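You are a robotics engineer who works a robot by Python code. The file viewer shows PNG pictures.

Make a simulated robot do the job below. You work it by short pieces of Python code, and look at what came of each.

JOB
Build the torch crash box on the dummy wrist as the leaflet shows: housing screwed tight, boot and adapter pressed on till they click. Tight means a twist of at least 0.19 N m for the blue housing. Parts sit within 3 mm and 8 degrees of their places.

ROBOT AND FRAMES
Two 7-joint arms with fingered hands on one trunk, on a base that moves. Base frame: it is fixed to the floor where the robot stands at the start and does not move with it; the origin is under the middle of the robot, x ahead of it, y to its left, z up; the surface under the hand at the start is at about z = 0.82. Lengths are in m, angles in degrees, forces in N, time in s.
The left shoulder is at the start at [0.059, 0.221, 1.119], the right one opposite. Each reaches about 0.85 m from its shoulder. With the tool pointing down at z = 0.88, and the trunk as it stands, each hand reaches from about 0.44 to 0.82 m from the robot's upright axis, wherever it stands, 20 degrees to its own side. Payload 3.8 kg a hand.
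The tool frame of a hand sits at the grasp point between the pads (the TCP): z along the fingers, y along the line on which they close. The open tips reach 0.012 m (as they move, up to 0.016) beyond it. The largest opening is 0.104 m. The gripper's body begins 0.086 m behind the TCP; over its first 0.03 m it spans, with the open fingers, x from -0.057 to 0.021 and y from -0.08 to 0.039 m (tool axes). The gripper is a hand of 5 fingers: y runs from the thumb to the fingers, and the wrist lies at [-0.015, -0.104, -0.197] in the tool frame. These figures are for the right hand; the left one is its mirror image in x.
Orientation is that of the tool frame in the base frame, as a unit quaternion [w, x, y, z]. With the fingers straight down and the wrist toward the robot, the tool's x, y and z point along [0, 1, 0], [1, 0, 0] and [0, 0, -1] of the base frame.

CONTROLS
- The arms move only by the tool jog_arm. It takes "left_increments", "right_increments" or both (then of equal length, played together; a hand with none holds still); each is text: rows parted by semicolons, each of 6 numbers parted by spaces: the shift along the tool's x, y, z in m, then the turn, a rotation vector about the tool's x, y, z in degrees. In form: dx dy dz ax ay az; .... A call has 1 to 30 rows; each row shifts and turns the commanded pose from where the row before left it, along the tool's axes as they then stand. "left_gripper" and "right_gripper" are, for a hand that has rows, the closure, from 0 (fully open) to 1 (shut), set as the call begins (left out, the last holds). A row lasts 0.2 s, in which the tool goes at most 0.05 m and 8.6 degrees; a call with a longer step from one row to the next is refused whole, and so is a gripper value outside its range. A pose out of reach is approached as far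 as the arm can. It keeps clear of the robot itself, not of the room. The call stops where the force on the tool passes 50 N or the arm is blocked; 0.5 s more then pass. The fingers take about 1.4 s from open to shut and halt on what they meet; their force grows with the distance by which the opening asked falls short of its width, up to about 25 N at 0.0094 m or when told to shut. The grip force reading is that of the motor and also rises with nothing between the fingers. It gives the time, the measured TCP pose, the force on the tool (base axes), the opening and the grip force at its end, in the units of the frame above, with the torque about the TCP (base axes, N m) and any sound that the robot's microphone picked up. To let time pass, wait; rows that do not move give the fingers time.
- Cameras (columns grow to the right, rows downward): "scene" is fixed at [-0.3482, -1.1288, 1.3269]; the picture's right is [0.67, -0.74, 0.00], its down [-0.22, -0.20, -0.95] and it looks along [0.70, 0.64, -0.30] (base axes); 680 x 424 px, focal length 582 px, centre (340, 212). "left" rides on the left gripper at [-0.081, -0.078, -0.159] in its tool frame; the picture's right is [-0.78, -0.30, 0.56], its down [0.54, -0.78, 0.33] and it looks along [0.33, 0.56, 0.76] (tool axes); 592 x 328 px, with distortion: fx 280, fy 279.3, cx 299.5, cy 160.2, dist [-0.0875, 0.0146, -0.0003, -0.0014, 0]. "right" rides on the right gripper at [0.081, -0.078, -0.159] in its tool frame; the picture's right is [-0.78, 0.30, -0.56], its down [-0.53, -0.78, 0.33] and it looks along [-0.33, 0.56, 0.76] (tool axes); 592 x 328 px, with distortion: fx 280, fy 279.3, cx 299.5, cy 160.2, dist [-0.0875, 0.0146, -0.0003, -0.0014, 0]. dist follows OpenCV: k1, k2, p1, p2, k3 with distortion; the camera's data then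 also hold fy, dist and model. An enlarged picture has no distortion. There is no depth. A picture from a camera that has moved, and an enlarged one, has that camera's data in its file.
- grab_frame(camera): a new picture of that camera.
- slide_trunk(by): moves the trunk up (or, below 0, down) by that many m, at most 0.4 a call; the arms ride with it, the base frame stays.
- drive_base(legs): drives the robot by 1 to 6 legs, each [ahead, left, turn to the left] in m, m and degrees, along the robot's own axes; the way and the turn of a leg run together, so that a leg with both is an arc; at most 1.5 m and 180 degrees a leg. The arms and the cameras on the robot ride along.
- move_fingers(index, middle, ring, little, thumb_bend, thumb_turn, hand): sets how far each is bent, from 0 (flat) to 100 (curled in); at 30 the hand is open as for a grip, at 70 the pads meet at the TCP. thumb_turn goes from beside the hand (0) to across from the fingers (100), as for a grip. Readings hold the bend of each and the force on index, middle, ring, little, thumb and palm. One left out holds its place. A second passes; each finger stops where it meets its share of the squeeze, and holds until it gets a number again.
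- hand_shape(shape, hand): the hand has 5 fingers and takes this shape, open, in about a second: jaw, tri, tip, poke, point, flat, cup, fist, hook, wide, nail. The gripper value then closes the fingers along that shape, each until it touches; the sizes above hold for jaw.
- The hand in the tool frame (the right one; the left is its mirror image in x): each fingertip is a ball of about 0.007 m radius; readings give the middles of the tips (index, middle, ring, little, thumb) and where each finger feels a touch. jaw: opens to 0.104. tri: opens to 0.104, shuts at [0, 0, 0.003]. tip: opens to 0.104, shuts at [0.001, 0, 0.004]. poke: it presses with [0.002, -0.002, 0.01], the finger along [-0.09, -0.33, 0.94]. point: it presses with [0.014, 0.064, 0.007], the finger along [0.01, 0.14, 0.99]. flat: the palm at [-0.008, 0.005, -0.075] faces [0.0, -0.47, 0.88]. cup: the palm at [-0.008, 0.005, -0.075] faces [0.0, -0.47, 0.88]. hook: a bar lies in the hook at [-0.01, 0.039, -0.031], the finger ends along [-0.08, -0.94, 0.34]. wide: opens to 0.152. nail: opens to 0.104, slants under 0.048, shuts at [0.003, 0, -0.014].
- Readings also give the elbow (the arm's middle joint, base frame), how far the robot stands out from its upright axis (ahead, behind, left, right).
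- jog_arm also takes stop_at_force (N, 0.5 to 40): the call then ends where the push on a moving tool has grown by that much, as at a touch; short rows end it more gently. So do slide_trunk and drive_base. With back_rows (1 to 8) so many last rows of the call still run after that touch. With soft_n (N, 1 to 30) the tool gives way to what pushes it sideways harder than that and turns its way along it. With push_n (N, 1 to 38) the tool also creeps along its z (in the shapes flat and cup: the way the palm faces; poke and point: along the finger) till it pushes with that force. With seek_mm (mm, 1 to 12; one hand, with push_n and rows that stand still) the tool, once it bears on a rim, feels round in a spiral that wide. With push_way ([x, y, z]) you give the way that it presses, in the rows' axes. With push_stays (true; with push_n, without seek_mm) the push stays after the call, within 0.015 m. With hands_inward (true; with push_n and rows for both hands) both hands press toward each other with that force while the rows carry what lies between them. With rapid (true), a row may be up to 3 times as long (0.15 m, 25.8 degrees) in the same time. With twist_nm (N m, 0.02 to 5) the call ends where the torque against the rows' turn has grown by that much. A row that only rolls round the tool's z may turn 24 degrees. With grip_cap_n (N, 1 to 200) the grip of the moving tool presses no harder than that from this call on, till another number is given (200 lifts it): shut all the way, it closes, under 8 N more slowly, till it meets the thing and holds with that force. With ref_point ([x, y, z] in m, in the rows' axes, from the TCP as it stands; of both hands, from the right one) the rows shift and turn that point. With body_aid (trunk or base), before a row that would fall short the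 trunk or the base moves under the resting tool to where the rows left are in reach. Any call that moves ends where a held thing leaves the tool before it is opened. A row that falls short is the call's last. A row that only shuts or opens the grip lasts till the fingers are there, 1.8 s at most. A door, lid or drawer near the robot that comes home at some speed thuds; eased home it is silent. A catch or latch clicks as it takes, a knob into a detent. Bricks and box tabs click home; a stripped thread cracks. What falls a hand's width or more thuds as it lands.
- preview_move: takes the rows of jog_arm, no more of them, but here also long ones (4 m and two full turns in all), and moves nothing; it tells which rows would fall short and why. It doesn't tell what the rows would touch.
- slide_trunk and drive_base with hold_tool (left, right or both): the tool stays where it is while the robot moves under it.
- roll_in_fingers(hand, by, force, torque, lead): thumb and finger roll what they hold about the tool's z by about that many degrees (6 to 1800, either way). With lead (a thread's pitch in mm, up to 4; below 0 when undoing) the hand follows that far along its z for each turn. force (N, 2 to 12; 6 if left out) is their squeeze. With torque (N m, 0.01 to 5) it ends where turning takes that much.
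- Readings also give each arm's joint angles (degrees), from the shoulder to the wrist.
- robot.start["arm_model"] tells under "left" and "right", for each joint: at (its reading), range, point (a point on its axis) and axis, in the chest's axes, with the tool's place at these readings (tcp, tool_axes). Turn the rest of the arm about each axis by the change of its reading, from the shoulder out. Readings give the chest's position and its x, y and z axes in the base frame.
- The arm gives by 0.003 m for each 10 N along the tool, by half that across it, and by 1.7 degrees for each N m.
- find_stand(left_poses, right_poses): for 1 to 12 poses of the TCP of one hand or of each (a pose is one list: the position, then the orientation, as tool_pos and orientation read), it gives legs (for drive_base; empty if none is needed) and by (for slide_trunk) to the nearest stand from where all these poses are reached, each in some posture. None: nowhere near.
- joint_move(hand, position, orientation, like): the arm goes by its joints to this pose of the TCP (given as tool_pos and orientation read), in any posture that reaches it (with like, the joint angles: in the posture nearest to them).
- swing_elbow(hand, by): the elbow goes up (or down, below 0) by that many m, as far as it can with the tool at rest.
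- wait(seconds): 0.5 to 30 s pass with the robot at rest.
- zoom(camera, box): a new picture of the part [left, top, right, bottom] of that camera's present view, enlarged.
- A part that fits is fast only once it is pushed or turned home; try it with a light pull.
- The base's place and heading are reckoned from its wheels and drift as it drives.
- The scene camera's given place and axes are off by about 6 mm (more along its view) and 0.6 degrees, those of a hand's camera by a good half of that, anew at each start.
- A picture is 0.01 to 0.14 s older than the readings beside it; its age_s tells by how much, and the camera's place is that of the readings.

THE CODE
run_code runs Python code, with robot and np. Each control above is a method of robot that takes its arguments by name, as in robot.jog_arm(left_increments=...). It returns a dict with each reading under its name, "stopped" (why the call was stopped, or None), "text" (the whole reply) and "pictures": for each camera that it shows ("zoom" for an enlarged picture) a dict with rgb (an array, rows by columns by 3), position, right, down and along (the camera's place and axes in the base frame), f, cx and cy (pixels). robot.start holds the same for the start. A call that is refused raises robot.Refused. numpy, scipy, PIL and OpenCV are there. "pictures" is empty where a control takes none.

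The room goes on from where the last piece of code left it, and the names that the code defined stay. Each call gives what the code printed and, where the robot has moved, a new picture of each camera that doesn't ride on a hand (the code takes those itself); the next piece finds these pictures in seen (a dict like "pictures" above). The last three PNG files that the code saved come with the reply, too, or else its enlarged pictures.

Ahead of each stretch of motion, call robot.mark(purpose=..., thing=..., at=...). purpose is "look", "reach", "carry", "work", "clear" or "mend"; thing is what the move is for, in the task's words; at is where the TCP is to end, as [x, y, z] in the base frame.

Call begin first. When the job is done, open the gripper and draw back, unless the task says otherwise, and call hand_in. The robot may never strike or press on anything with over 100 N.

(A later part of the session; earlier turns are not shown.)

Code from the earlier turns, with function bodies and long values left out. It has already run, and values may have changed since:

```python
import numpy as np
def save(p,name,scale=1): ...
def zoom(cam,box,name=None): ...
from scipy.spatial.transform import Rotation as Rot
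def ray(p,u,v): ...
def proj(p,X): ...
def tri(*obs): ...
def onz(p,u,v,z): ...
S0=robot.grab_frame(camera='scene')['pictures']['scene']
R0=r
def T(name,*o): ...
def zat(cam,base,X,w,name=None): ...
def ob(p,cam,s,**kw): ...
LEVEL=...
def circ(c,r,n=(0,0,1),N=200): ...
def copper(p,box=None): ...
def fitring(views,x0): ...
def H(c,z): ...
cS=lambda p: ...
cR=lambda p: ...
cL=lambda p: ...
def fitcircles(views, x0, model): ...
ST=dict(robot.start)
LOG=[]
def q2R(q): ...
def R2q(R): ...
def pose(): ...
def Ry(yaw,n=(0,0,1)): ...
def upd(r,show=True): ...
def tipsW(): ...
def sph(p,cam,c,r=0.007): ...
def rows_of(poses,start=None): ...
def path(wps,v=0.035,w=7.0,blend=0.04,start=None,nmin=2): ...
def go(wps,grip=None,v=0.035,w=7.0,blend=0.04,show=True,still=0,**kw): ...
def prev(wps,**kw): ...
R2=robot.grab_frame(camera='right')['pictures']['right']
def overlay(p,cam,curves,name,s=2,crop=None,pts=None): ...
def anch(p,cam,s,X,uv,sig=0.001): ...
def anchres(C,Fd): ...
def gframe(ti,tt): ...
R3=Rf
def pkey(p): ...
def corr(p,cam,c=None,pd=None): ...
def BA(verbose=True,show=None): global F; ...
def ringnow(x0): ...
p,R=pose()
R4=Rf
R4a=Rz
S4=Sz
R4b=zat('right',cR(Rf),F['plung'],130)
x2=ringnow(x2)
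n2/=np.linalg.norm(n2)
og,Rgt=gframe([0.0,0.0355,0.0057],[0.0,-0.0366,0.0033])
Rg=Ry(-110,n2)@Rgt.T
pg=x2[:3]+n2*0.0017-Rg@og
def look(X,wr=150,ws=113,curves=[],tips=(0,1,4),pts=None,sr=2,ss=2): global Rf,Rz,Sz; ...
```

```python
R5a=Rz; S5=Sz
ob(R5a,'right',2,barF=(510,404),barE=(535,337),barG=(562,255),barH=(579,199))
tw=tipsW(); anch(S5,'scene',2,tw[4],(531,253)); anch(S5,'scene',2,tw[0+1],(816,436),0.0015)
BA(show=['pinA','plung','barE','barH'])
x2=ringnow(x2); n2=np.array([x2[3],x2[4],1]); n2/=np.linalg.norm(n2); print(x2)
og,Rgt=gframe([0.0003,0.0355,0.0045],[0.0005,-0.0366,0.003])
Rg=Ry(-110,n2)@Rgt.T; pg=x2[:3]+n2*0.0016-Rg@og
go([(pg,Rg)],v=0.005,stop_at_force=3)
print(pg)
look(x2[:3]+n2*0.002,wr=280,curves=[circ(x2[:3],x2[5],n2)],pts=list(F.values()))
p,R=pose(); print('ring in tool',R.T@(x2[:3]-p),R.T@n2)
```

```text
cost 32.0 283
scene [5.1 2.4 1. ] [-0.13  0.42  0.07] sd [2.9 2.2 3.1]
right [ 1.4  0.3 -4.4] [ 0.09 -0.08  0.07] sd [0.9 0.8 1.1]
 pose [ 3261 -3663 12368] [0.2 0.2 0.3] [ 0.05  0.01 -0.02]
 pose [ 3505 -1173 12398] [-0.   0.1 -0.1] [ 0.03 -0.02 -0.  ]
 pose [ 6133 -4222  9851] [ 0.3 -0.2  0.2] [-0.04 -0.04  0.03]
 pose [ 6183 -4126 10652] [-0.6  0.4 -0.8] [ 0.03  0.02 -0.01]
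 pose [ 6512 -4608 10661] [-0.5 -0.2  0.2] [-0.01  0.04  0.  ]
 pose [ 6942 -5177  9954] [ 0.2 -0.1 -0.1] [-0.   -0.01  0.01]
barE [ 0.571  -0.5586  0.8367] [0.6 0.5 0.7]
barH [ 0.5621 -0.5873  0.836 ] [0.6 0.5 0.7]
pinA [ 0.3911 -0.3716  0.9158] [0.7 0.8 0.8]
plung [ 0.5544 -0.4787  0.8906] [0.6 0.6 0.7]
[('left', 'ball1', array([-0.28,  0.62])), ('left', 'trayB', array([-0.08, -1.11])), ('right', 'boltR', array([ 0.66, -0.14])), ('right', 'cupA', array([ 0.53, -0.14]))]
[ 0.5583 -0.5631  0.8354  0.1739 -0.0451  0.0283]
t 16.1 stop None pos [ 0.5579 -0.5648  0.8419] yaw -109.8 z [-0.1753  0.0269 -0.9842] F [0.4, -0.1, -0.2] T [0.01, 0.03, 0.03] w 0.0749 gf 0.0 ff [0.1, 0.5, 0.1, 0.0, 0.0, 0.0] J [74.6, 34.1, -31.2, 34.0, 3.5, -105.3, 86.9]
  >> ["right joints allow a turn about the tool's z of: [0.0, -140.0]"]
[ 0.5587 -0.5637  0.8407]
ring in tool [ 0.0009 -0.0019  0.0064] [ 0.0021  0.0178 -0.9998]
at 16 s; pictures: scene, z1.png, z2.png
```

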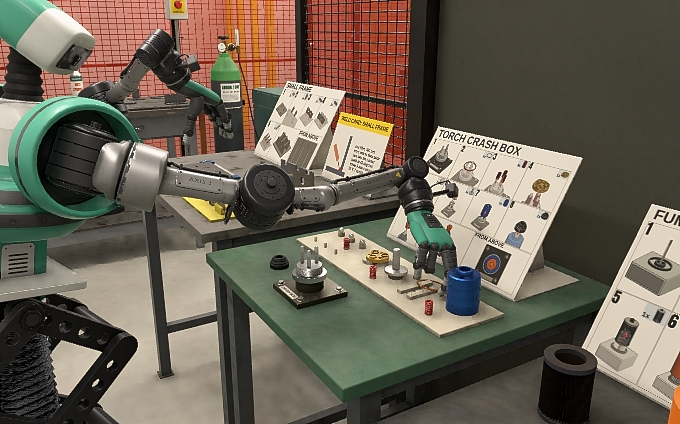

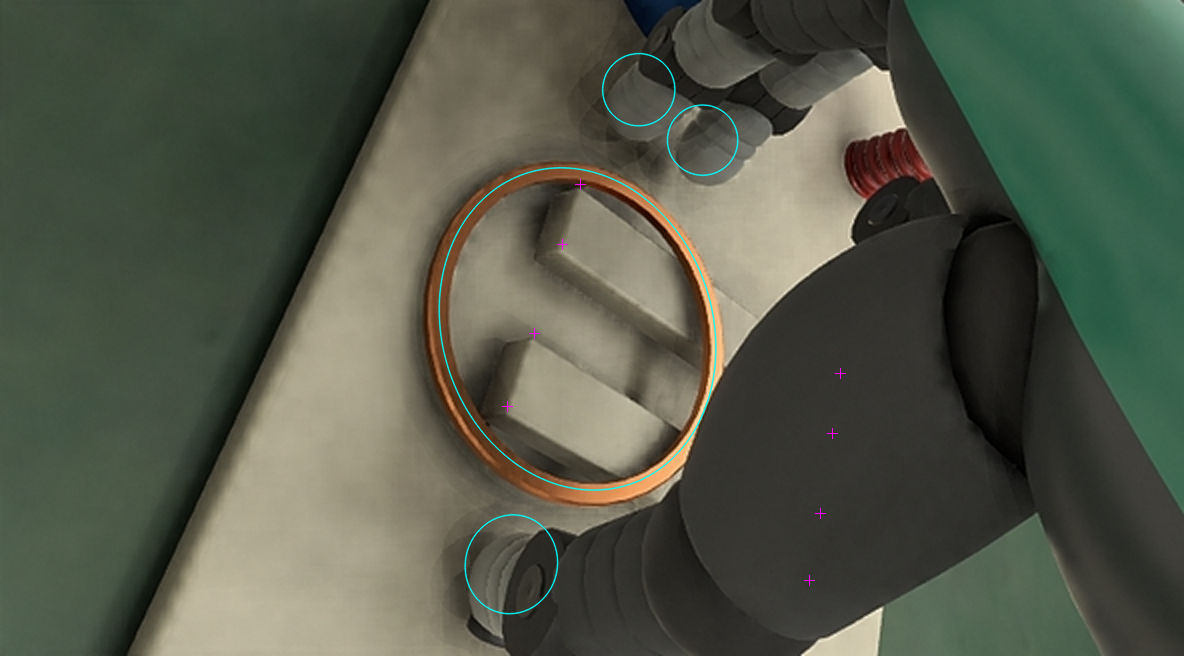

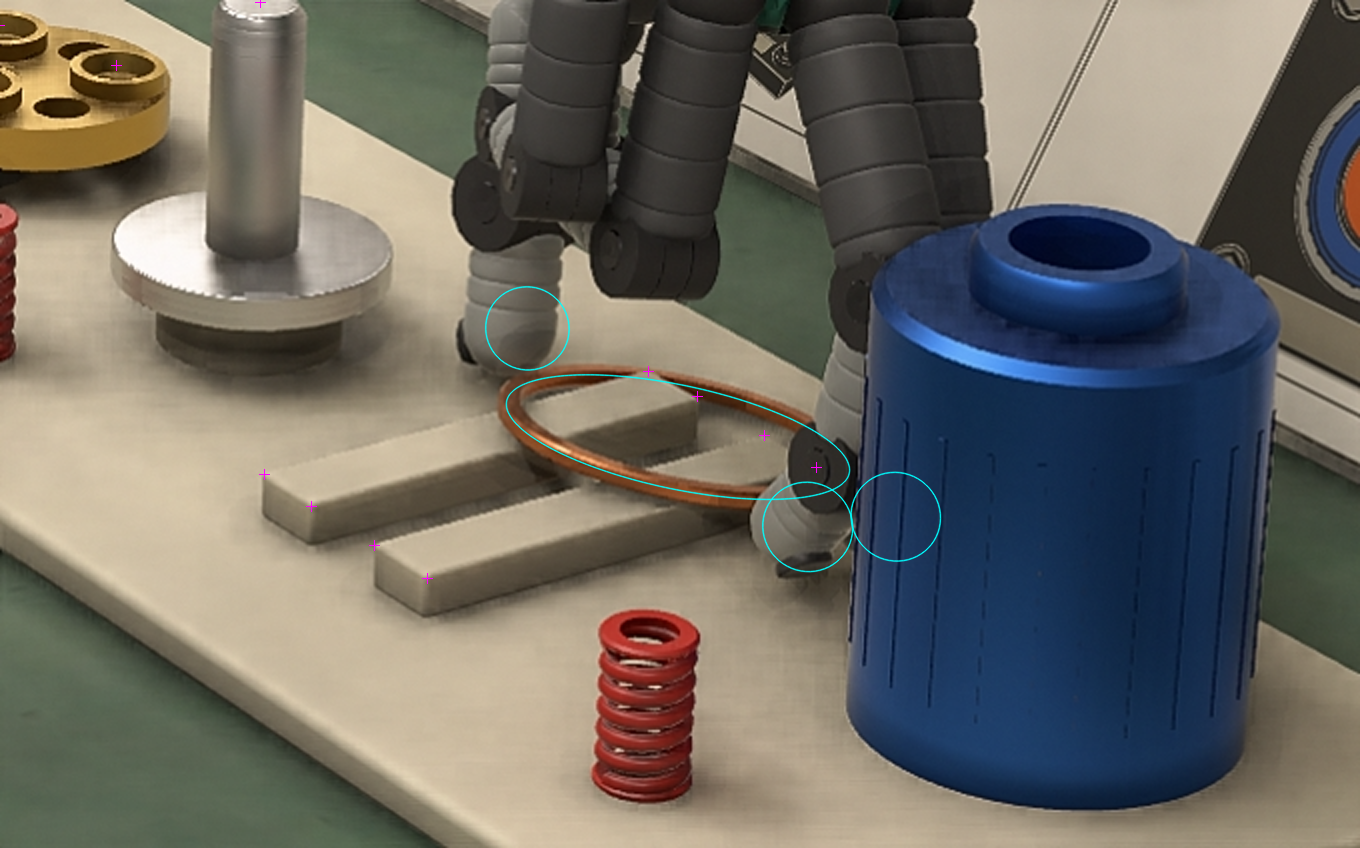

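```python
print(ST['right_fingertips'],ST['right_bend'],[k for k in ST if 'touch' in k])
print(LOG[-1]['text'][-900:])
def camtcp(p):
    Rc=np.stack([p['right'],p['down'],p['along']],1)
    return p['position']-Rc@CAMT
p0=np.array(robot.start['right_tool_pos']); R0_=q2R(robot.start['right_orientation'])
CAMT=np.stack([R0['right'],R0['down'],R0['along']],1).T@(R0['position']-p0)
print(camtcp(Rf),pose()[0])
```

```text
[[0.0089, 0.0442, 0.0036], [-0.0084, 0.0438, 0.0047], [-0.0251, -0.007, -0.0552], [-0.0369, -0.0082, -0.0613], [0.0007, -0.0447, 0.0027]] [41.0, 41.0, 95.0, 96.0, 41.0, 99.0] ['right_touch']
entation: [0.002, 0.981, -0.173, -0.089]
right_force: [0.4, -0.1, -0.2]
right_torque: [0.01, 0.03, 0.03]
right_grip_width: 0.0749
right_gripper_force: 0.0
right_shape: tri
right_bend: [41.0, 41.0, 95.0, 96.0, 41.0, 99.0]
right_finger forces: [0.1, 0.5, 0.1, 0.0, 0.0, 0.0]
right_fingertips: [[0.0089, 0.0442, 0.0036], [-0.0084, 0.0438, 0.0047], [-0.0251, -0.007, -0.0552], [-0.0369, -0.0082, -0.0613], [0.0007, -0.0447, 0.0027]]
right_touch: [-, [-0.007, 0.0678, -0.038], -, -, -]
right_joint angles: [74.6, 34.1, -31.2, 34.0, 3.5, -105.3, 86.9]
right_elbow: [0.2964, -0.3718, 1.0316]
right joints allow a turn about the tool's z of: [0.0, -140.0]
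trunk travel left (down, up): [-0.2, 0.256]
robot x, y, heading: [0.0013, -0.0017, -0.1]
stands out: [0.667, 0.316, 0.341, 0.632]
chest position: [0.0215, -0.0, 1.1264]
chest axes: [[0.9849, 0.0, -0.1731], [0.0, 1.0, 0.0001], [0.1731, -0.0001, 0.9849]]
[ 0.5578 -0.5636  0.842 ] [ 0.5579 -0.5648  0.8419]
at 16 s; pictures: none, as the robot has not moved
```

```python
def camR(p):
    R=np.stack([p['right'],p['down'],p['along']],1); U,_,Vt=np.linalg.svd(R); return U@Vt
# camera-to-tool rotation, averaged over the pictures so far
RCT=Rot.from_matrix([camR(a).T@q2R(b) for a,b in [(R0,robot.start['right_orientation']),(R2,LOG[2]['right_orientation']),(R3,LOG[3]['right_orientation']),(R4,LOG[7]['right_orientation'])]])
print(np.degrees((RCT*RCT.mean().inv()).magnitude())); RCT=RCT.mean().as_matrix()
def tcp_of(p): return camtcp(p),camR(p)@RCT
def fresh():
    global Rf
    Rf=robot.grab_frame(camera='right')['pictures']['right']; p,R=tcp_of(Rf)
    ST['right_tool_pos']=list(p); ST['right_orientation']=R2q(R); return p,R
p,R=fresh()
upd(robot.jog_arm(right_increments='0.0003 0 0.0011 0 0 0; 0 0 0 0 0 0',right_gripper=0.33))
print(fresh()[0])
upd(robot.jog_arm(right_increments='0 0 0 0 0 0',right_gripper=0.62,grip_cap_n=6))
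print(ST['right_fingertips'],ST.get('right_touch')); fresh()
look(x2[:3]+n2*0.002,wr=280,curves=[circ(x2[:3],x2[5],n2)])
```

```text
[0.0867 0.2108 0.1082 0.1305]
t 17.0 stop None pos [ 0.5584 -0.5647  0.8416] yaw -110.0 z [-0.1722  0.0326 -0.9845] F [-1.4, -1.3, 3.4] T [0.1, -0.02, 0.01] w 0.0681 gf 0.2 ff [0.0, 0.0, 0.1, 0.0, 2.6, 0.0] J [75.0, 33.8, -31.2, 33.1, 3.4, -104.9, 86.8]
  >> ["right joints allow a turn about the tool's z of: [0.0, -140.0]"]
[ 0.5574 -0.5639  0.8432]
t 18.4 stop None pos [ 0.5576 -0.563   0.8417] yaw -110.0 z [-0.1707  0.0303 -0.9849] F [-0.2, 0.6, 2.9] T [0.05, 0.0, 0.01] w 0.0527 gf 5.9 ff [2.9, 2.8, 0.1, 0.1, 6.5, 0.0] J [74.9, 33.9, -31.2, 33.4, 3.5, -105.0, 86.8]
  >> ["right joints allow a turn about the tool's z of: [0.0, -140.0]"]
[[0.0081, 0.033, 0.0044], [-0.0085, 0.0319, 0.004], [-0.0249, -0.0085, -0.0608], [-0.0366, -0.0084, -0.0671], [-0.0011, -0.036, 0.0029]] [[0.0059, 0.0272, 0.0043], [-0.0089, 0.0259, 0.0038], None, None, [-0.0005, -0.032, 0.0065]]
at 18 s; pictures: scene, z1.png, z2.png
```

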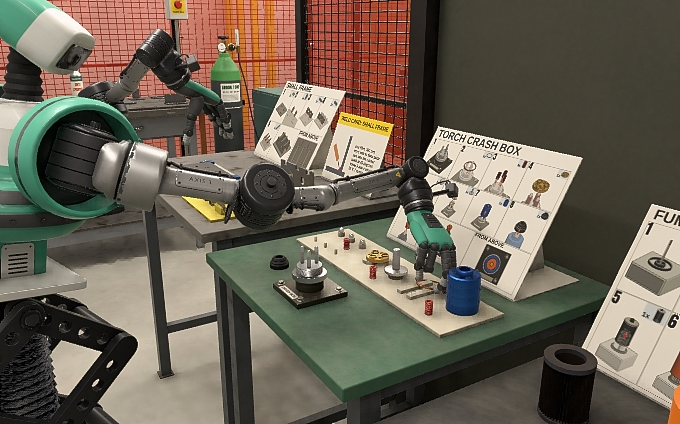

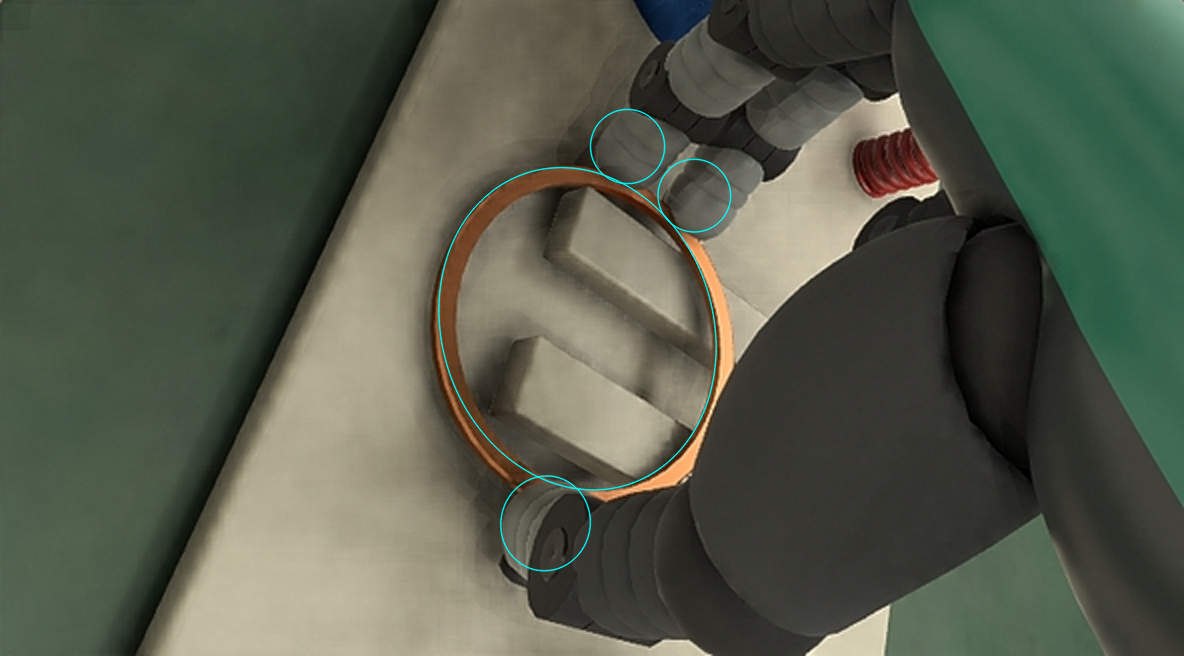

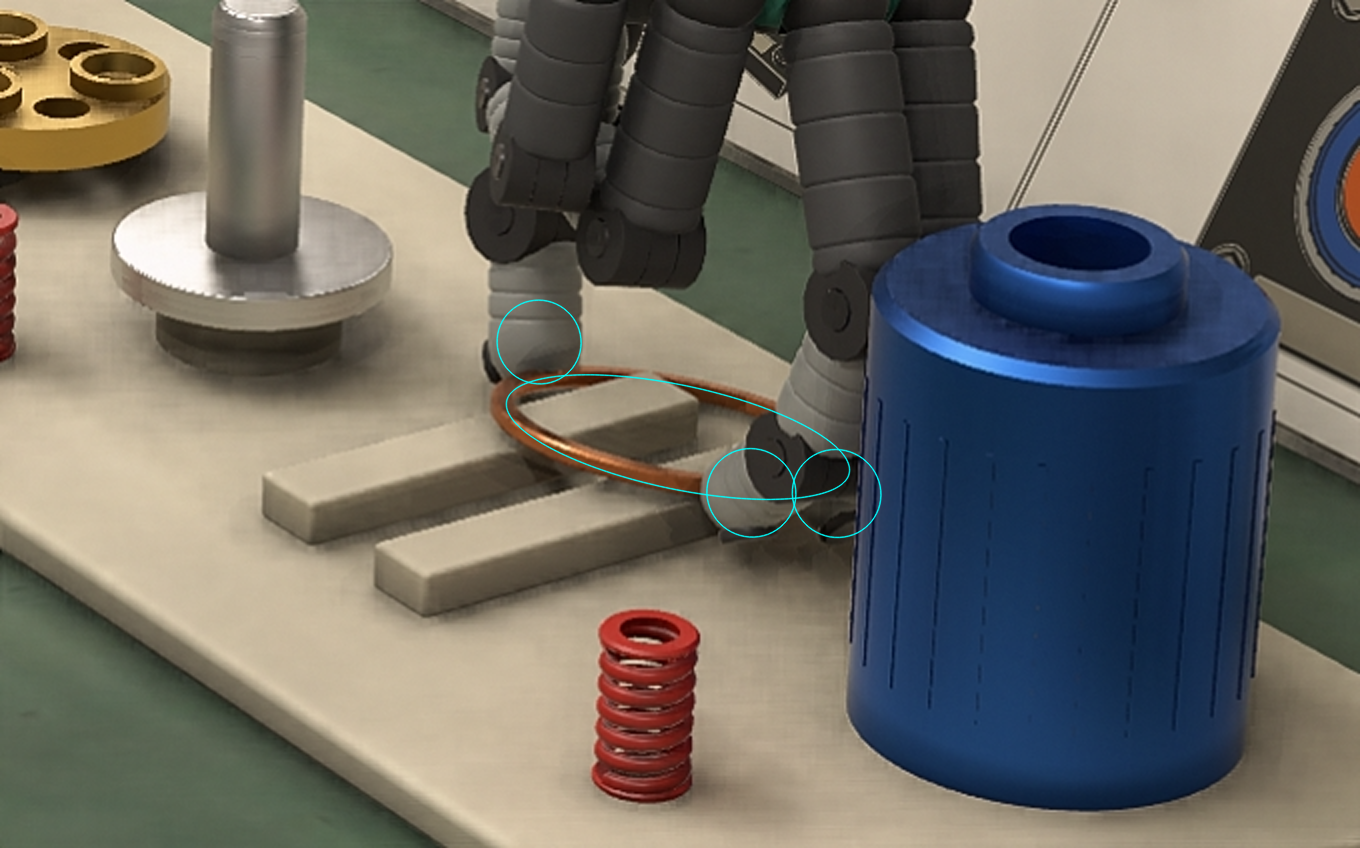

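```python
# filtered estimate of the commanded pose (readings carry ~0.7 mm of noise)
EST={'p':np.array([0.5578,-0.5637,0.8412]),'R':fresh()[1],'P':0.5,'last':None}
def pose(): return EST['p'].copy(),EST['R'].copy()
def meas(p,R):
    p=np.array(p,float)
    if EST['last'] is not None and np.linalg.norm(EST['last']-p)<2.5e-4: return
    EST['last']=p
    K=EST['P']/(EST['P']+0.5)
    if np.linalg.norm(p-EST['p'])>0.004: K=1; EST['P']=1e3; print('  (pose estimate reset)',(p-EST['p'])*1000)
    EST['p']=EST['p']+K*(p-EST['p']); EST['R']=EST['R']@Rot.from_rotvec(K*Rot.from_matrix(EST['R'].T@R).as_rotvec()).as_matrix(); EST['P']=EST['P']*0.5/(EST['P']+0.5)
def fresh():
    global Rf
    Rf=robot.grab_frame(camera='right')['pictures']['right']; meas(*tcp_of(Rf)); return pose()
def upd(r,show=True,tgt=None):
    ST.pop('right_touch',None)
    ST.update({k:v for k,v in r.items() if k!='pictures'}); LOG.append({k:v for k,v in r.items() if k!='pictures'})
    pm,Rm=np.array(ST['right_tool_pos']),q2R(ST['right_orientation'])
    if tgt=='lost' or r.get('stopped'): EST['P']=1e3; EST['p']=pm.copy(); EST['R']=Rm; EST['last']=None
    elif tgt is not None: EST['p'],EST['R']=np.array(tgt[0]),tgt[1]; EST['P']+=0.04
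    d=(pm-EST['p'])*1000; meas(pm,Rm)
    if show:
        p,R=pose()
        print('t',ST['clock'],'stop',r.get('stopped'),'est',p,'innov',np.round(d,1),'yaw %.1f'%np.degrees(np.arctan2(R[1,1],R[0,1])),'z',R[:2,2],'F',ST['right_force'],'T',ST['right_torque'],'w',ST['right_grip_width'],'gf',ST['right_gripper_force'],'ff',ST['right_finger forces'],'J',ST['right_joint angles'])
        ex=[l for l in r['text'].split('\n') if not l.startswith(('left_','right_','clock','trunk travel','robot x','stands out','chest'))]
        if ex or ST.get('right_touch'): print('  >>',ex,ST.get('right_touch'))
    return r
def go(wps,grip=None,v=0.035,w=7.0,blend=0.04,show=True,still=0,nmin=2,**kw):
    ps=path(wps,v,w,blend,nmin=nmin); ps+= [ps[-1]]*still
    assert len(ps)<=30,len(ps)
    if grip is not None: kw['right_gripper']=grip
    lost=any(k in kw for k in('push_n','soft_n','seek_mm'))
    r=upd(robot.jog_arm(right_increments=rows_of(ps),**kw),show,'lost' if lost else ps[-1]); fresh(); return r
def grip(g,cap=None,n=1,**kw):
    if cap: kw['grip_cap_n']=cap
    r=upd(robot.jog_arm(right_increments='; '.join(['0 0 0 0 0 0']*n),right_gripper=g,**kw)); fresh(); print('  tips',[ST['right_fingertips'][i] for i in (0,1,4)]); return r
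def cen(): return (F['pinA']+F['pinB']+F['pinC'])/3
C0=cen(); p,R=pose()
ro=R.T@(x2[:3]-p); ro=np.array([0,-0.0012,0.005]); rn=R.T@n2; Rrt=R.T@Ry(-110,n2)
Rp=Ry(-95)@Rrt.T; pp=H(C0,0.930)-Rp@ro
robot.mark(purpose='carry',thing='copper ring',at=[float(v) for v in H(C0,0.877)])
go([(p+n2*0.03,R),(np.array([0.545,-0.545,0.94]),Ry(-105,(0.09,-0.02,1))),(pp+[0,0,0.015],Rp),(pp,Rp)],v=0.03,blend=0.03)
look(H(C0,0.905),wr=300,curves=[circ(H(C0,0.930),0.0282),circ(H(C0,C0[2]-0.035),0.0255)],pts=list(F.values()))
```

```text
t 19.4 stop stopped in row 3 (right hand): the held thing left the tool; the commanded pose is now the measured one est [ 0.5607 -0.5631  0.8603] innov [0. 0. 0.] yaw -109.5 z [-0.1728  0.0299] F [0.4, 0.4, 0.0] T [0.02, -0.01, 0.01] w 0.0344 gf 6.1 ff [0.0, 0.1, 0.0, 0.0, 0.0, 0.1] J [76.6, 33.9, -30.9, 33.8, 2.5, -106.6, 85.4]
  >> ["right joints allow a turn about the tool's z of: [0.0, -140.0]", 'stopped in row 3 (right hand): the held thing left the tool; the commanded pose is now the measured one'] None
at 19 s; pictures: scene, z1.png, z2.png
```

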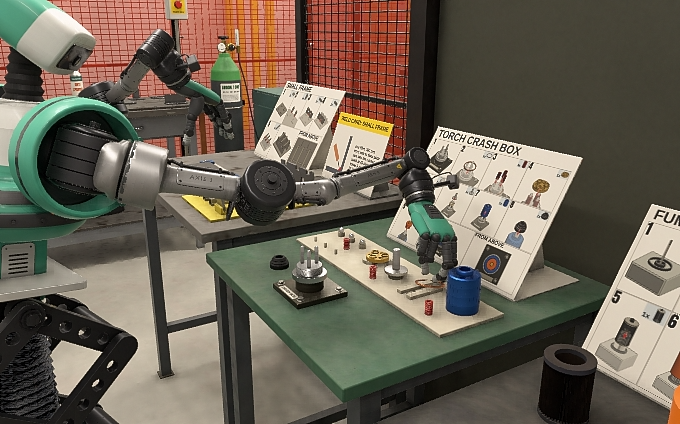

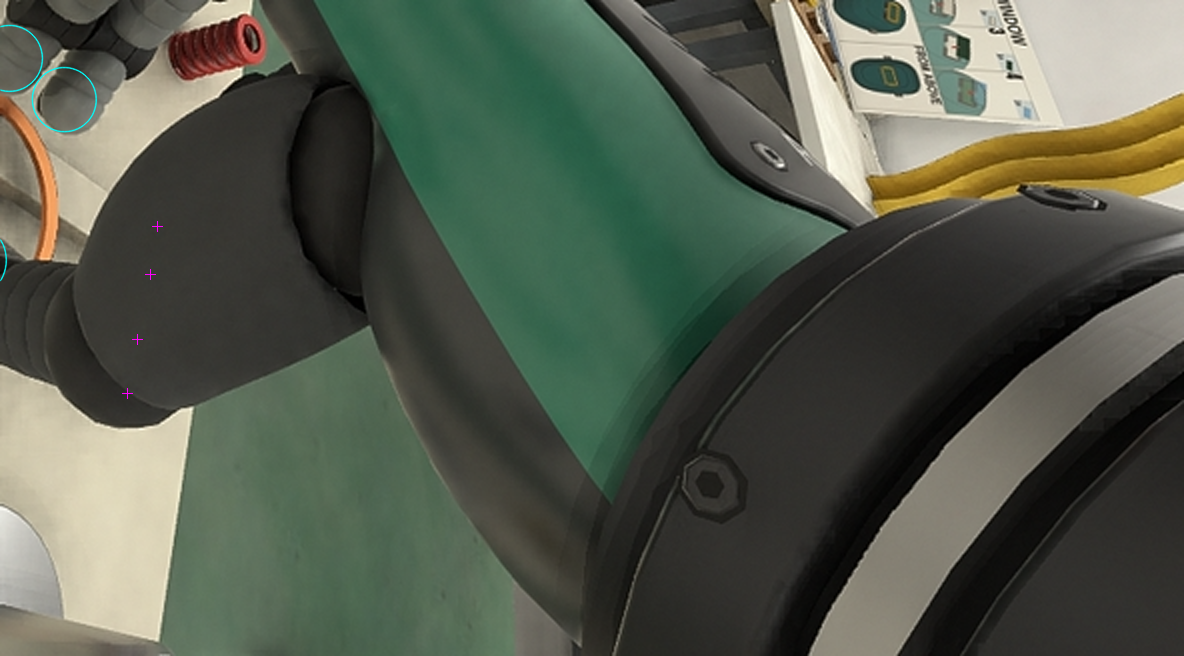

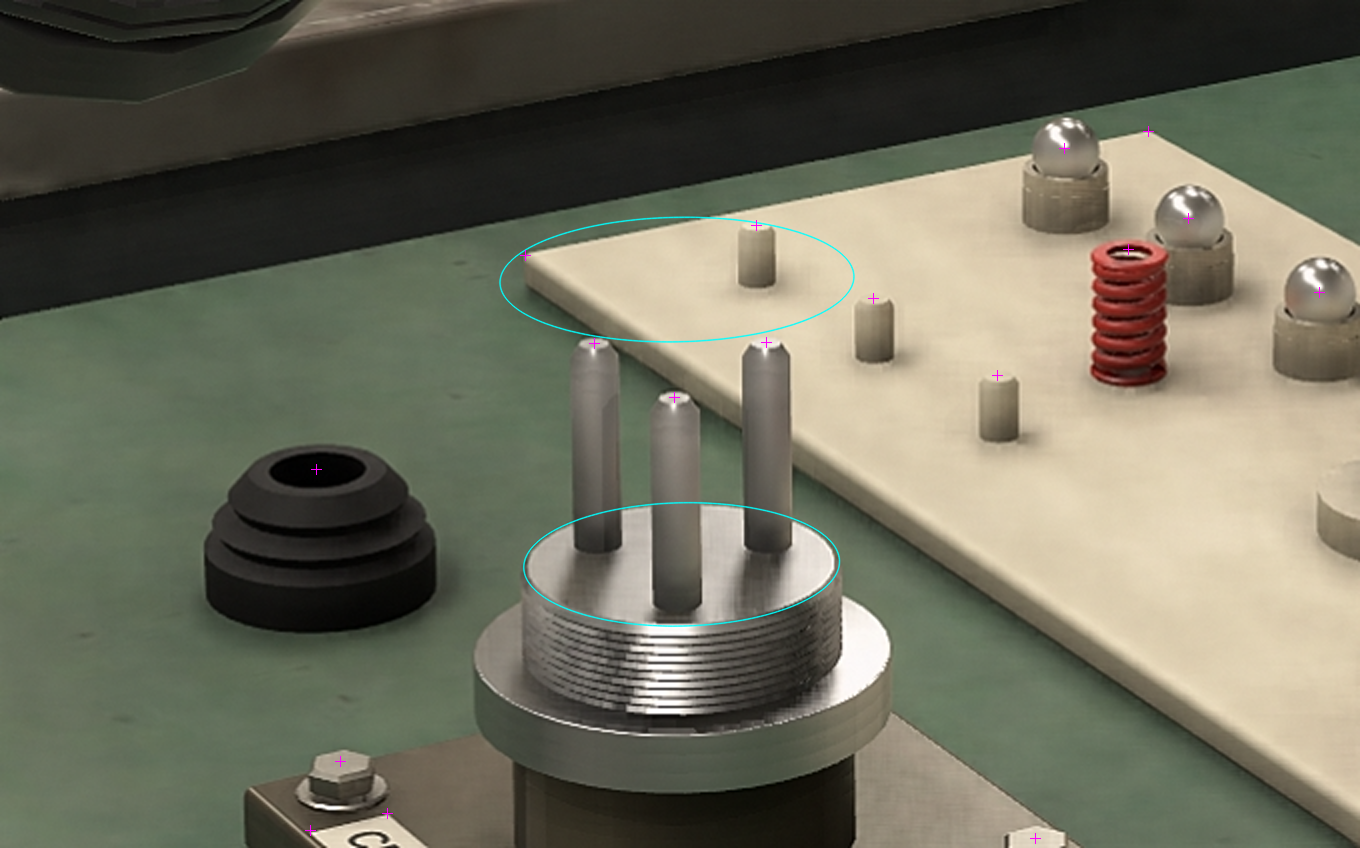

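```python
look(x2[:3]+n2*0.006,wr=280,curves=[circ(x2[:3],x2[5],n2)],pts=list(F.values()))
print(ST['right_fingertips'])
```

```text
[[0.0081, 0.0223, 0.0025], [-0.0083, 0.022, 0.0039], [-0.0254, -0.006, -0.0653], [-0.0368, -0.0055, -0.0709], [0.0009, -0.0205, 0.0028]]
at 19 s; pictures: z1.png, z2.png
```

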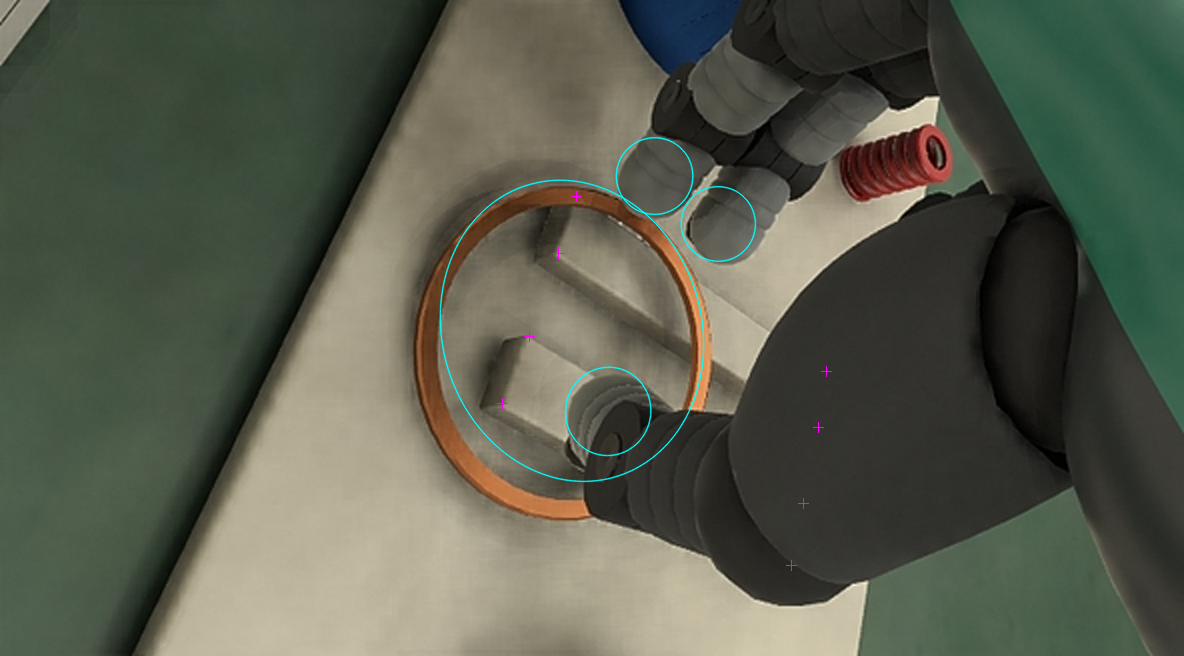

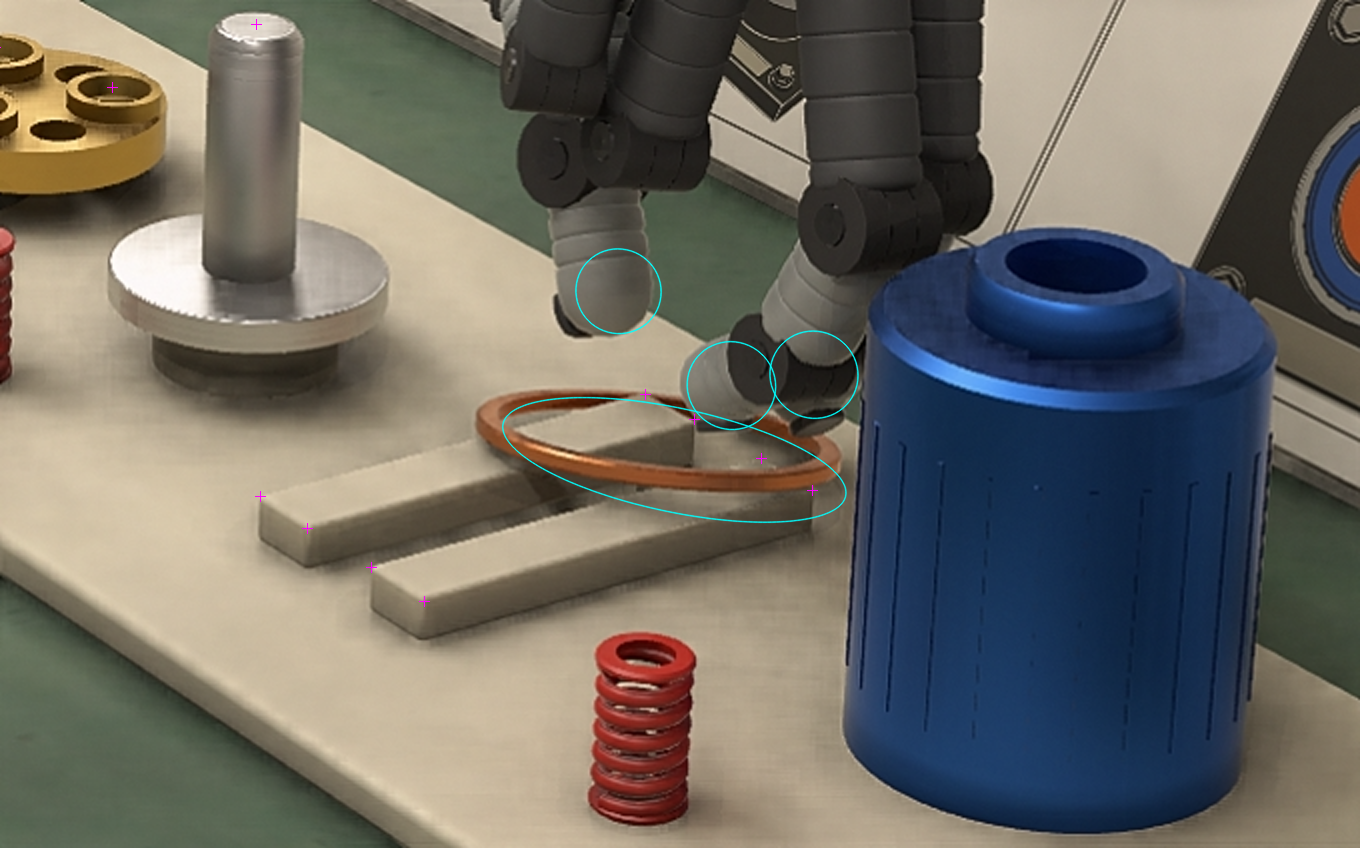

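```python
for L in LOG[-4:]: print(L['clock'],L.get('right_touch'),L['right_fingertips'][4],L['right_force'])
R6a=Rz;S6=Sz
ob(R6a,'right',2,barF=(503,405),barE=(528,338),barG=(558,254)); BA(show=['barE','barA','trayA'])
x3=ringnow(np.array([.556,-.556,.838,.22,.12,.0282])); n3=np.array([x3[3],x3[4],1]); n3/=np.linalg.norm(n3)
print(x3,np.degrees(np.arctan(np.hypot(x3[3],x3[4]))),np.degrees(np.arctan2(x3[4],x3[3])))
overlay(Rz,'right',[circ(x3[:3],x3[5],n3)],'z1.png'); overlay(Sz,'scene',[circ(x3[:3],x3[5],n3)],'z2.png')
ZT=0.8287; ZB=0.8366
bd=(F['barF']-F['barA'])[:2]; bl=np.linalg.norm(bd); bd/=bl; bn=np.array([-bd[1],bd[0]])
def clear(c,r):
    d=[c[2]-ZT]
    for a,b in (('barA','barB'),('barC','barD')):
        u=(c[:2]-F[a][:2])@bd; v=(c[:2]-F[a][:2])@bn
        d.append(np.linalg.norm([max(-u,u-bl,0),max(v,-0.013-v,0),max(c[2]-ZB,0)]))
    return min(d)-r
for az in range(-180,180,10):
    R=Ry(az,n3); out=[]
    for rr in (0.0366,0.042):
        c=x3[:3]+R[:,1]*rr; out.append(clear(c,0.007)*1000)
    print(az,np.round(out,1),end=' | ')
```

```text
16.1 [None, [-0.007, 0.0678, -0.038], None, None, None] [0.0007, -0.0447, 0.0027] [0.4, -0.1, -0.2]
17.0 [None, None, None, None, [0.0028, -0.0462, 0.0112]] [-0.0003, -0.0408, 0.0028] [-1.4, -1.3, 3.4]
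18.4 [[0.0059, 0.0272, 0.0043], [-0.0089, 0.0259, 0.0038], None, None, [-0.0005, -0.032, 0.0065]] [-0.0011, -0.036, 0.0029] [-0.2, 0.6, 2.9]
19.4 None [0.0009, -0.0205, 0.0028] [0.4, 0.4, 0.0]
cost 32.3 295
scene [5.  2.4 0.9] [-0.13  0.42  0.07] sd [2.9 2.2 3. ]
right [ 1.4  0.3 -4.5] [ 0.09 -0.08  0.07] sd [0.8 0.7 1.1]
 pose [ 3261 -3663 12368] [0.2 0.2 0.3] [ 0.05  0.   -0.02]
 pose [ 3505 -1173 12398] [-0.   0.1 -0.1] [ 0.03 -0.02 -0.  ]
 pose [ 6133 -4222  9851] [ 0.3 -0.2  0.1] [-0.04 -0.04  0.03]
 pose [ 6183 -4126 10652] [-0.6  0.4 -0.8] [ 0.03  0.01 -0.01]
 pose [ 6512 -4608 10661] [-0.5 -0.1  0.1] [-0.01  0.04  0.  ]
 pose [ 6899 -5213  9989] [-0.  -0.1  0. ] [-0.  0. -0.]
 pose [ 6942 -5177  9954] [ 0.3 -0.1 -0.1] [-0.   -0.01  0.01]
barA [ 0.4993 -0.5226  0.8363] [0.5 0.5 0.7]
barE [ 0.5711 -0.5586  0.8366] [0.5 0.5 0.7]
trayA [ 0.5753 -0.1614  0.8274] [1.2 1.3 1.1]
[('left', 'ball1', array([-0.28,  0.62])), ('left', 'trayB', array([-0.07, -1.1 ])), ('right', 'boltR', array([ 0.66, -0.14])), ('right', 'cupA', array([ 0.53, -0.14]))]
[ 0.5606 -0.5584  0.8363  0.2136  0.0754  0.0284] 12.763559824662813 19.455271070350904
-180 [1.2 1.7] | -170 [0.7 1.9] | -160 [0.8 2. ] | -150 [0.7 2.3] | -140 [0.9 4.2] | -130 [1.9 6.3] | -120 [2.9 7.7] | -110 [3.2 6.6] | -100 [2.6 5.3] | -90 [1.1 3.8] | -80 [1.7 2.2] | -70 [0.5 0.5] | -60 [-0.9 -1.1] | -50 [-2.3 -2.7] | -40 [-3.6 -4.2] | -30 [-4.7 -5.5] | -20 [-5.7 -6.6] | -10 [-6.5 -7.5] | 0 [-7.  -8.2] | 10 [-7.4 -8.6] | 20 [-7.5 -8.7] | 30 [-7.4 -8.5] | 40 [-7.  -8.1] | 50 [-6.4 -7.4] | 60 [-5.6 -6.5] | 70 [-4.6 -5.4] | 80 [-3.5 -4. ] | 90 [-2.2 -2.6] | 100 [-0.8 -1. ] | 110 [0.7 0.7] | 120 [2.  2.3] | 130 [-2.4  0.4] | 140 [-3.1 -2.5] | 150 [-2.  -1.2] | 160 [-0.9  0. ] | 170 [3.1 4.3] |
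at 19 s; pictures: z1.png, z2.png
```

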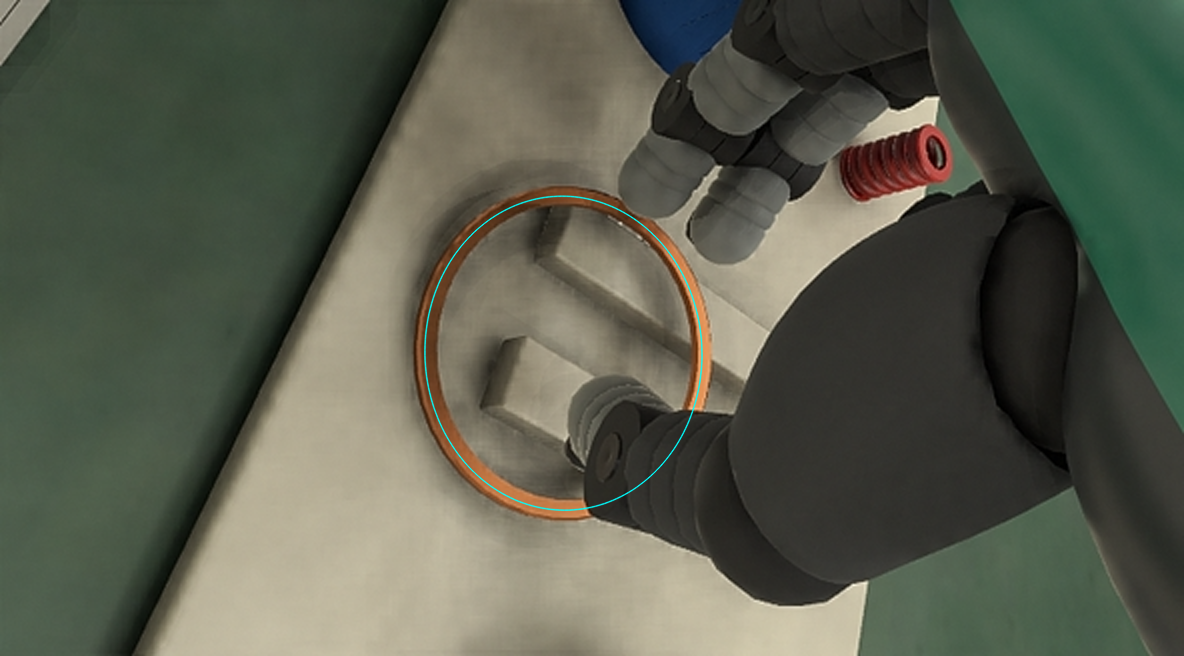

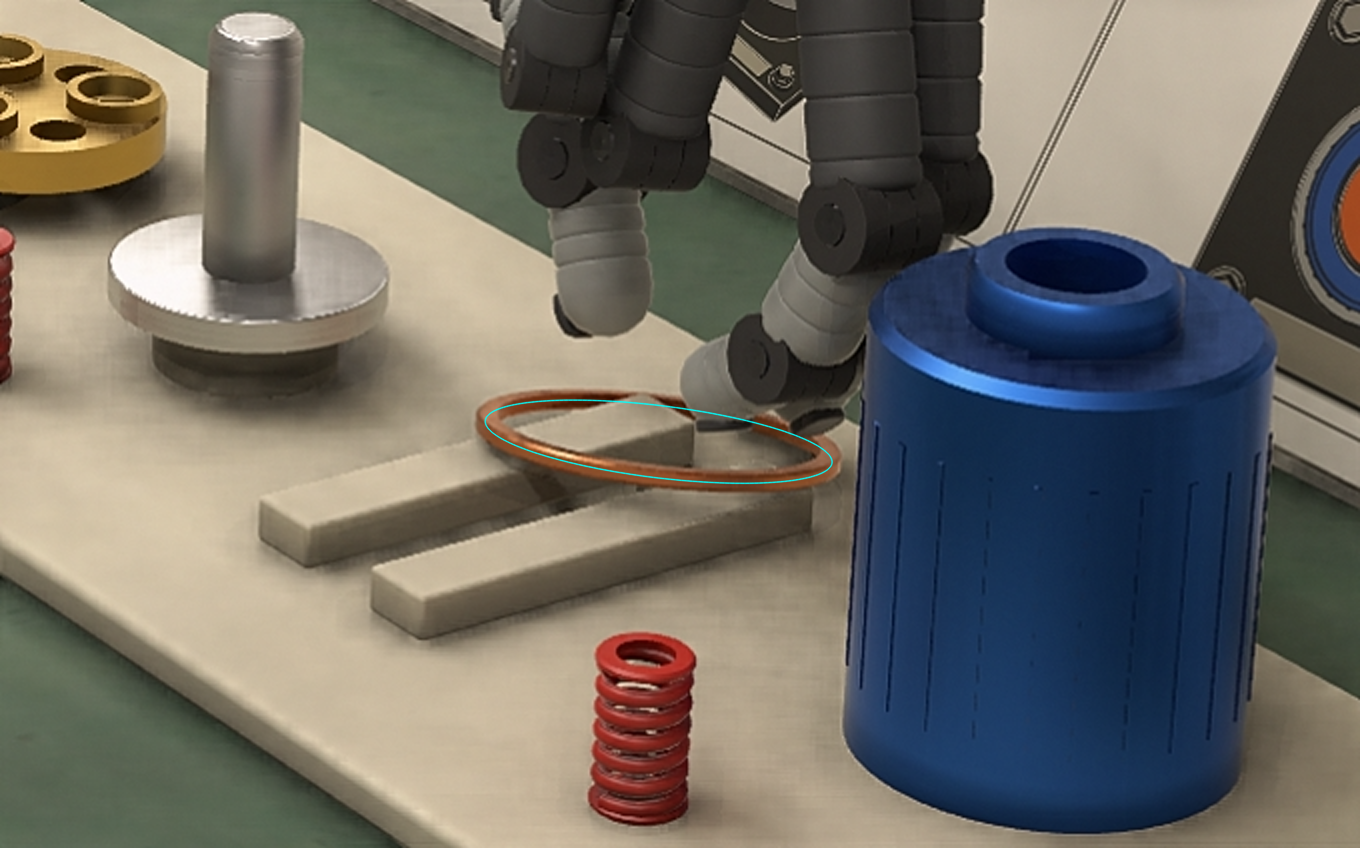

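```python
robot.mark(purpose='mend',thing='copper ring',at=[0.558,-0.559,0.841])
def ringgrasp(yaw,xo,yo,hf,ht):
    # tool pose so that finger ball centres are hf, thumb ball centre ht above the ring's mid plane
    og,Rgt=gframe([0,0.036,0.0042+hf],[0,-0.036,0.0029+ht])
    Rg=Ry(yaw,n3)@Rgt.T
    return x3[:3]-Rg@(og+np.array([xo,yo,0])),Rg
pg,Rg=ringgrasp(-69.5,0.0037,0.0008,0.0008,0.0002)
for nm,t in (('index',[0.0085,0.041,0.0042]),('middle',[-0.0085,0.041,0.0042]),('thumb',[0,-0.042,0.0029]),('index c',[0.0085,0.036,0.0042]),('middle c',[-0.0085,0.034,0.0042]),('thumb c',[0,-0.036,0.0029])):
    c=pg+Rg@np.array(t); print(nm,c,round(clear(c,0.007)*1000,1))
p,R=pose()
go([(pg+n3*0.017,Rg),(pg+n3*0.003,Rg)],grip=0.33,v=0.012,blend=0.005,grip_cap_n=4)
print(ST['right_fingertips'])
look(x3[:3]+n3*0.002,wr=280,curves=[circ(x3[:3],x3[5],n3)],pts=list(F.values()))
```

```text
index [ 0.5793 -0.5943  0.836 ] 0.3
middle [ 0.5637 -0.6002  0.8397] 4.0
thumb [ 0.5423 -0.5196  0.8373] 1.6
index c [ 0.5775 -0.5897  0.8359] 0.2
middle c [ 0.5613 -0.5936  0.8396] -0.0
thumb c [ 0.5444 -0.5252  0.8374] 1.7
t 21.6 stop None est [ 0.5579 -0.5581  0.8434] innov [-1.3  0.7 -1.5] yaw -69.2 z [-0.1989 -0.0976] F [0.4, -0.1, 0.2] T [-0.02, -0.01, 0.02] w 0.0704 gf 0.2 ff [0.0, 0.1, 0.1, 0.0, 0.0, 0.0] J [54.2, 48.7, -27.4, 70.1, 14.2, -96.5, 60.7]
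  >> ["right joints allow a turn about the tool's z of: [50.0, -110.0]"] None
[[0.009, 0.0414, 0.0044], [-0.0098, 0.0416, 0.0038], [-0.0255, -0.0066, -0.0557], [-0.0351, -0.0083, -0.0625], [0.0004, -0.0436, 0.003]]
at 22 s; pictures: scene, z1.png, z2.png
```

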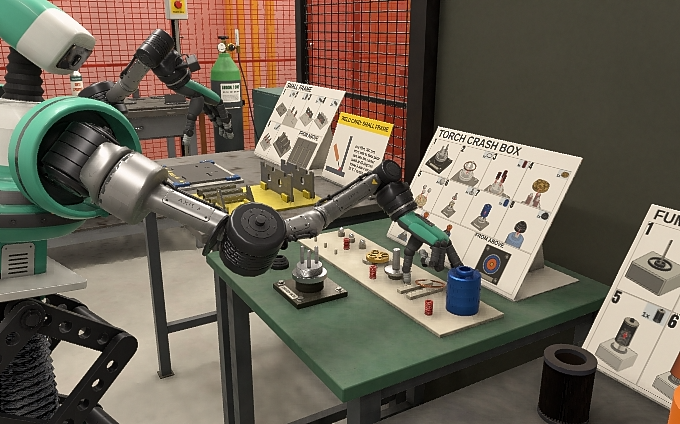

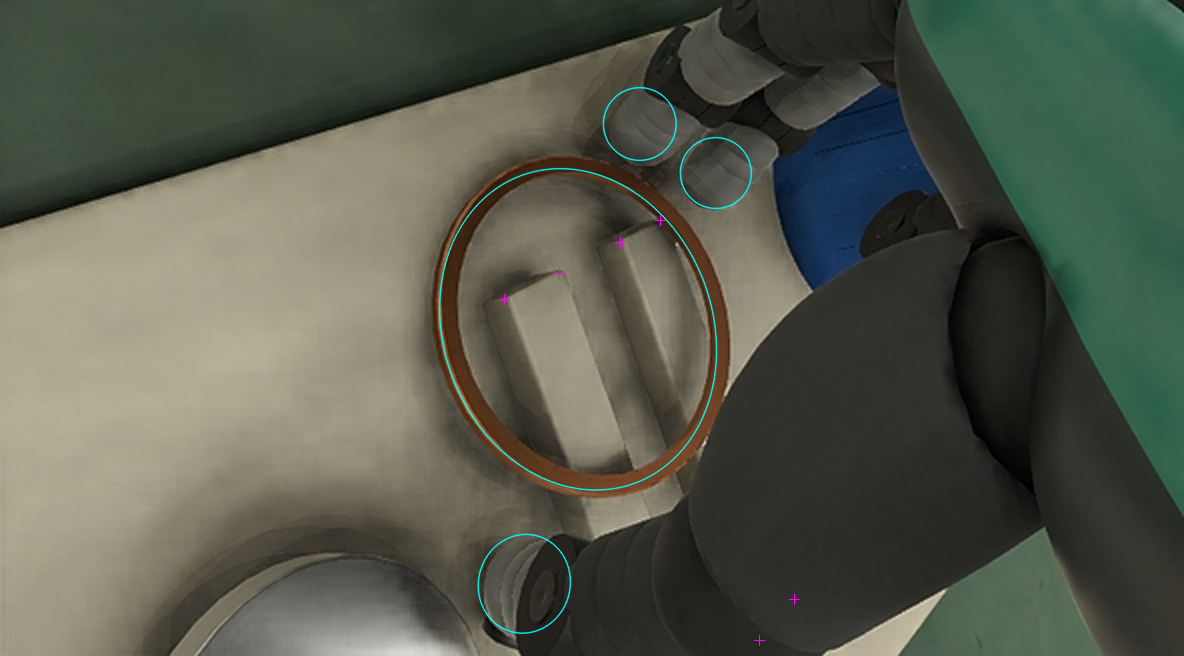

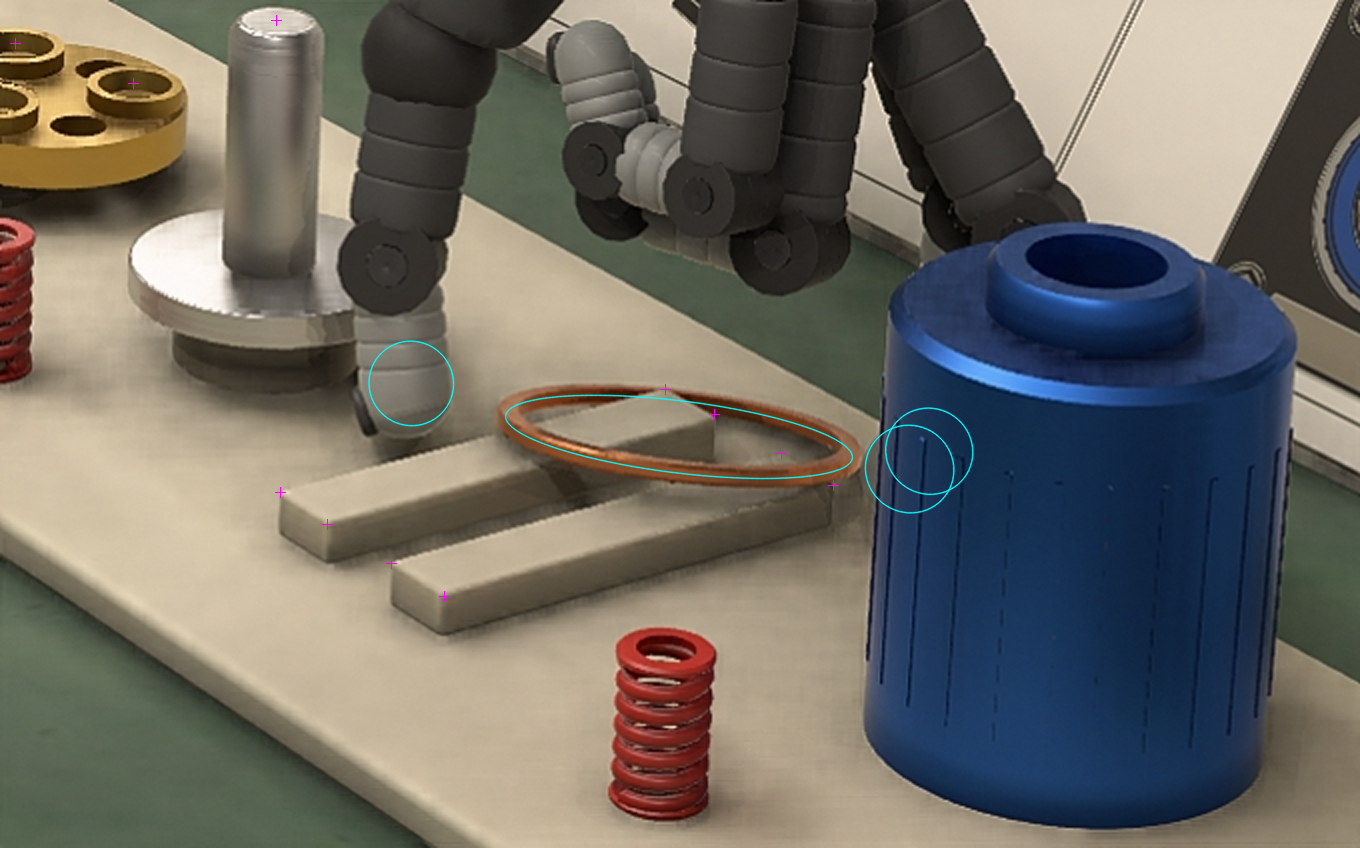

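```python
go([(pg+n3*0.0004,Rg)],v=0.002)
print(pg)
look(x3[:3]+n3*0.002,wr=280,curves=[circ(x3[:3],x3[5],n3)],pts=list(F.values()))
```

```text
t 22.6 stop None est [ 0.5579 -0.5583  0.8413] innov [ 0.1  0.6 -0.5] yaw -69.2 z [-0.1995 -0.0974] F [-0.1, -0.5, 0.1] T [-0.01, -0.01, 0.0] w 0.0704 gf 0.1 ff [0.0, 0.0, 0.0, 0.1, 0.1, 0.0] J [54.5, 48.4, -27.6, 69.4, 14.0, -96.2, 60.5]
  >> ["right joints allow a turn about the tool's z of: [40.0, -110.0]"] None
[ 0.5578 -0.5585  0.841 ]
at 23 s; pictures: scene, z1.png, z2.png
```

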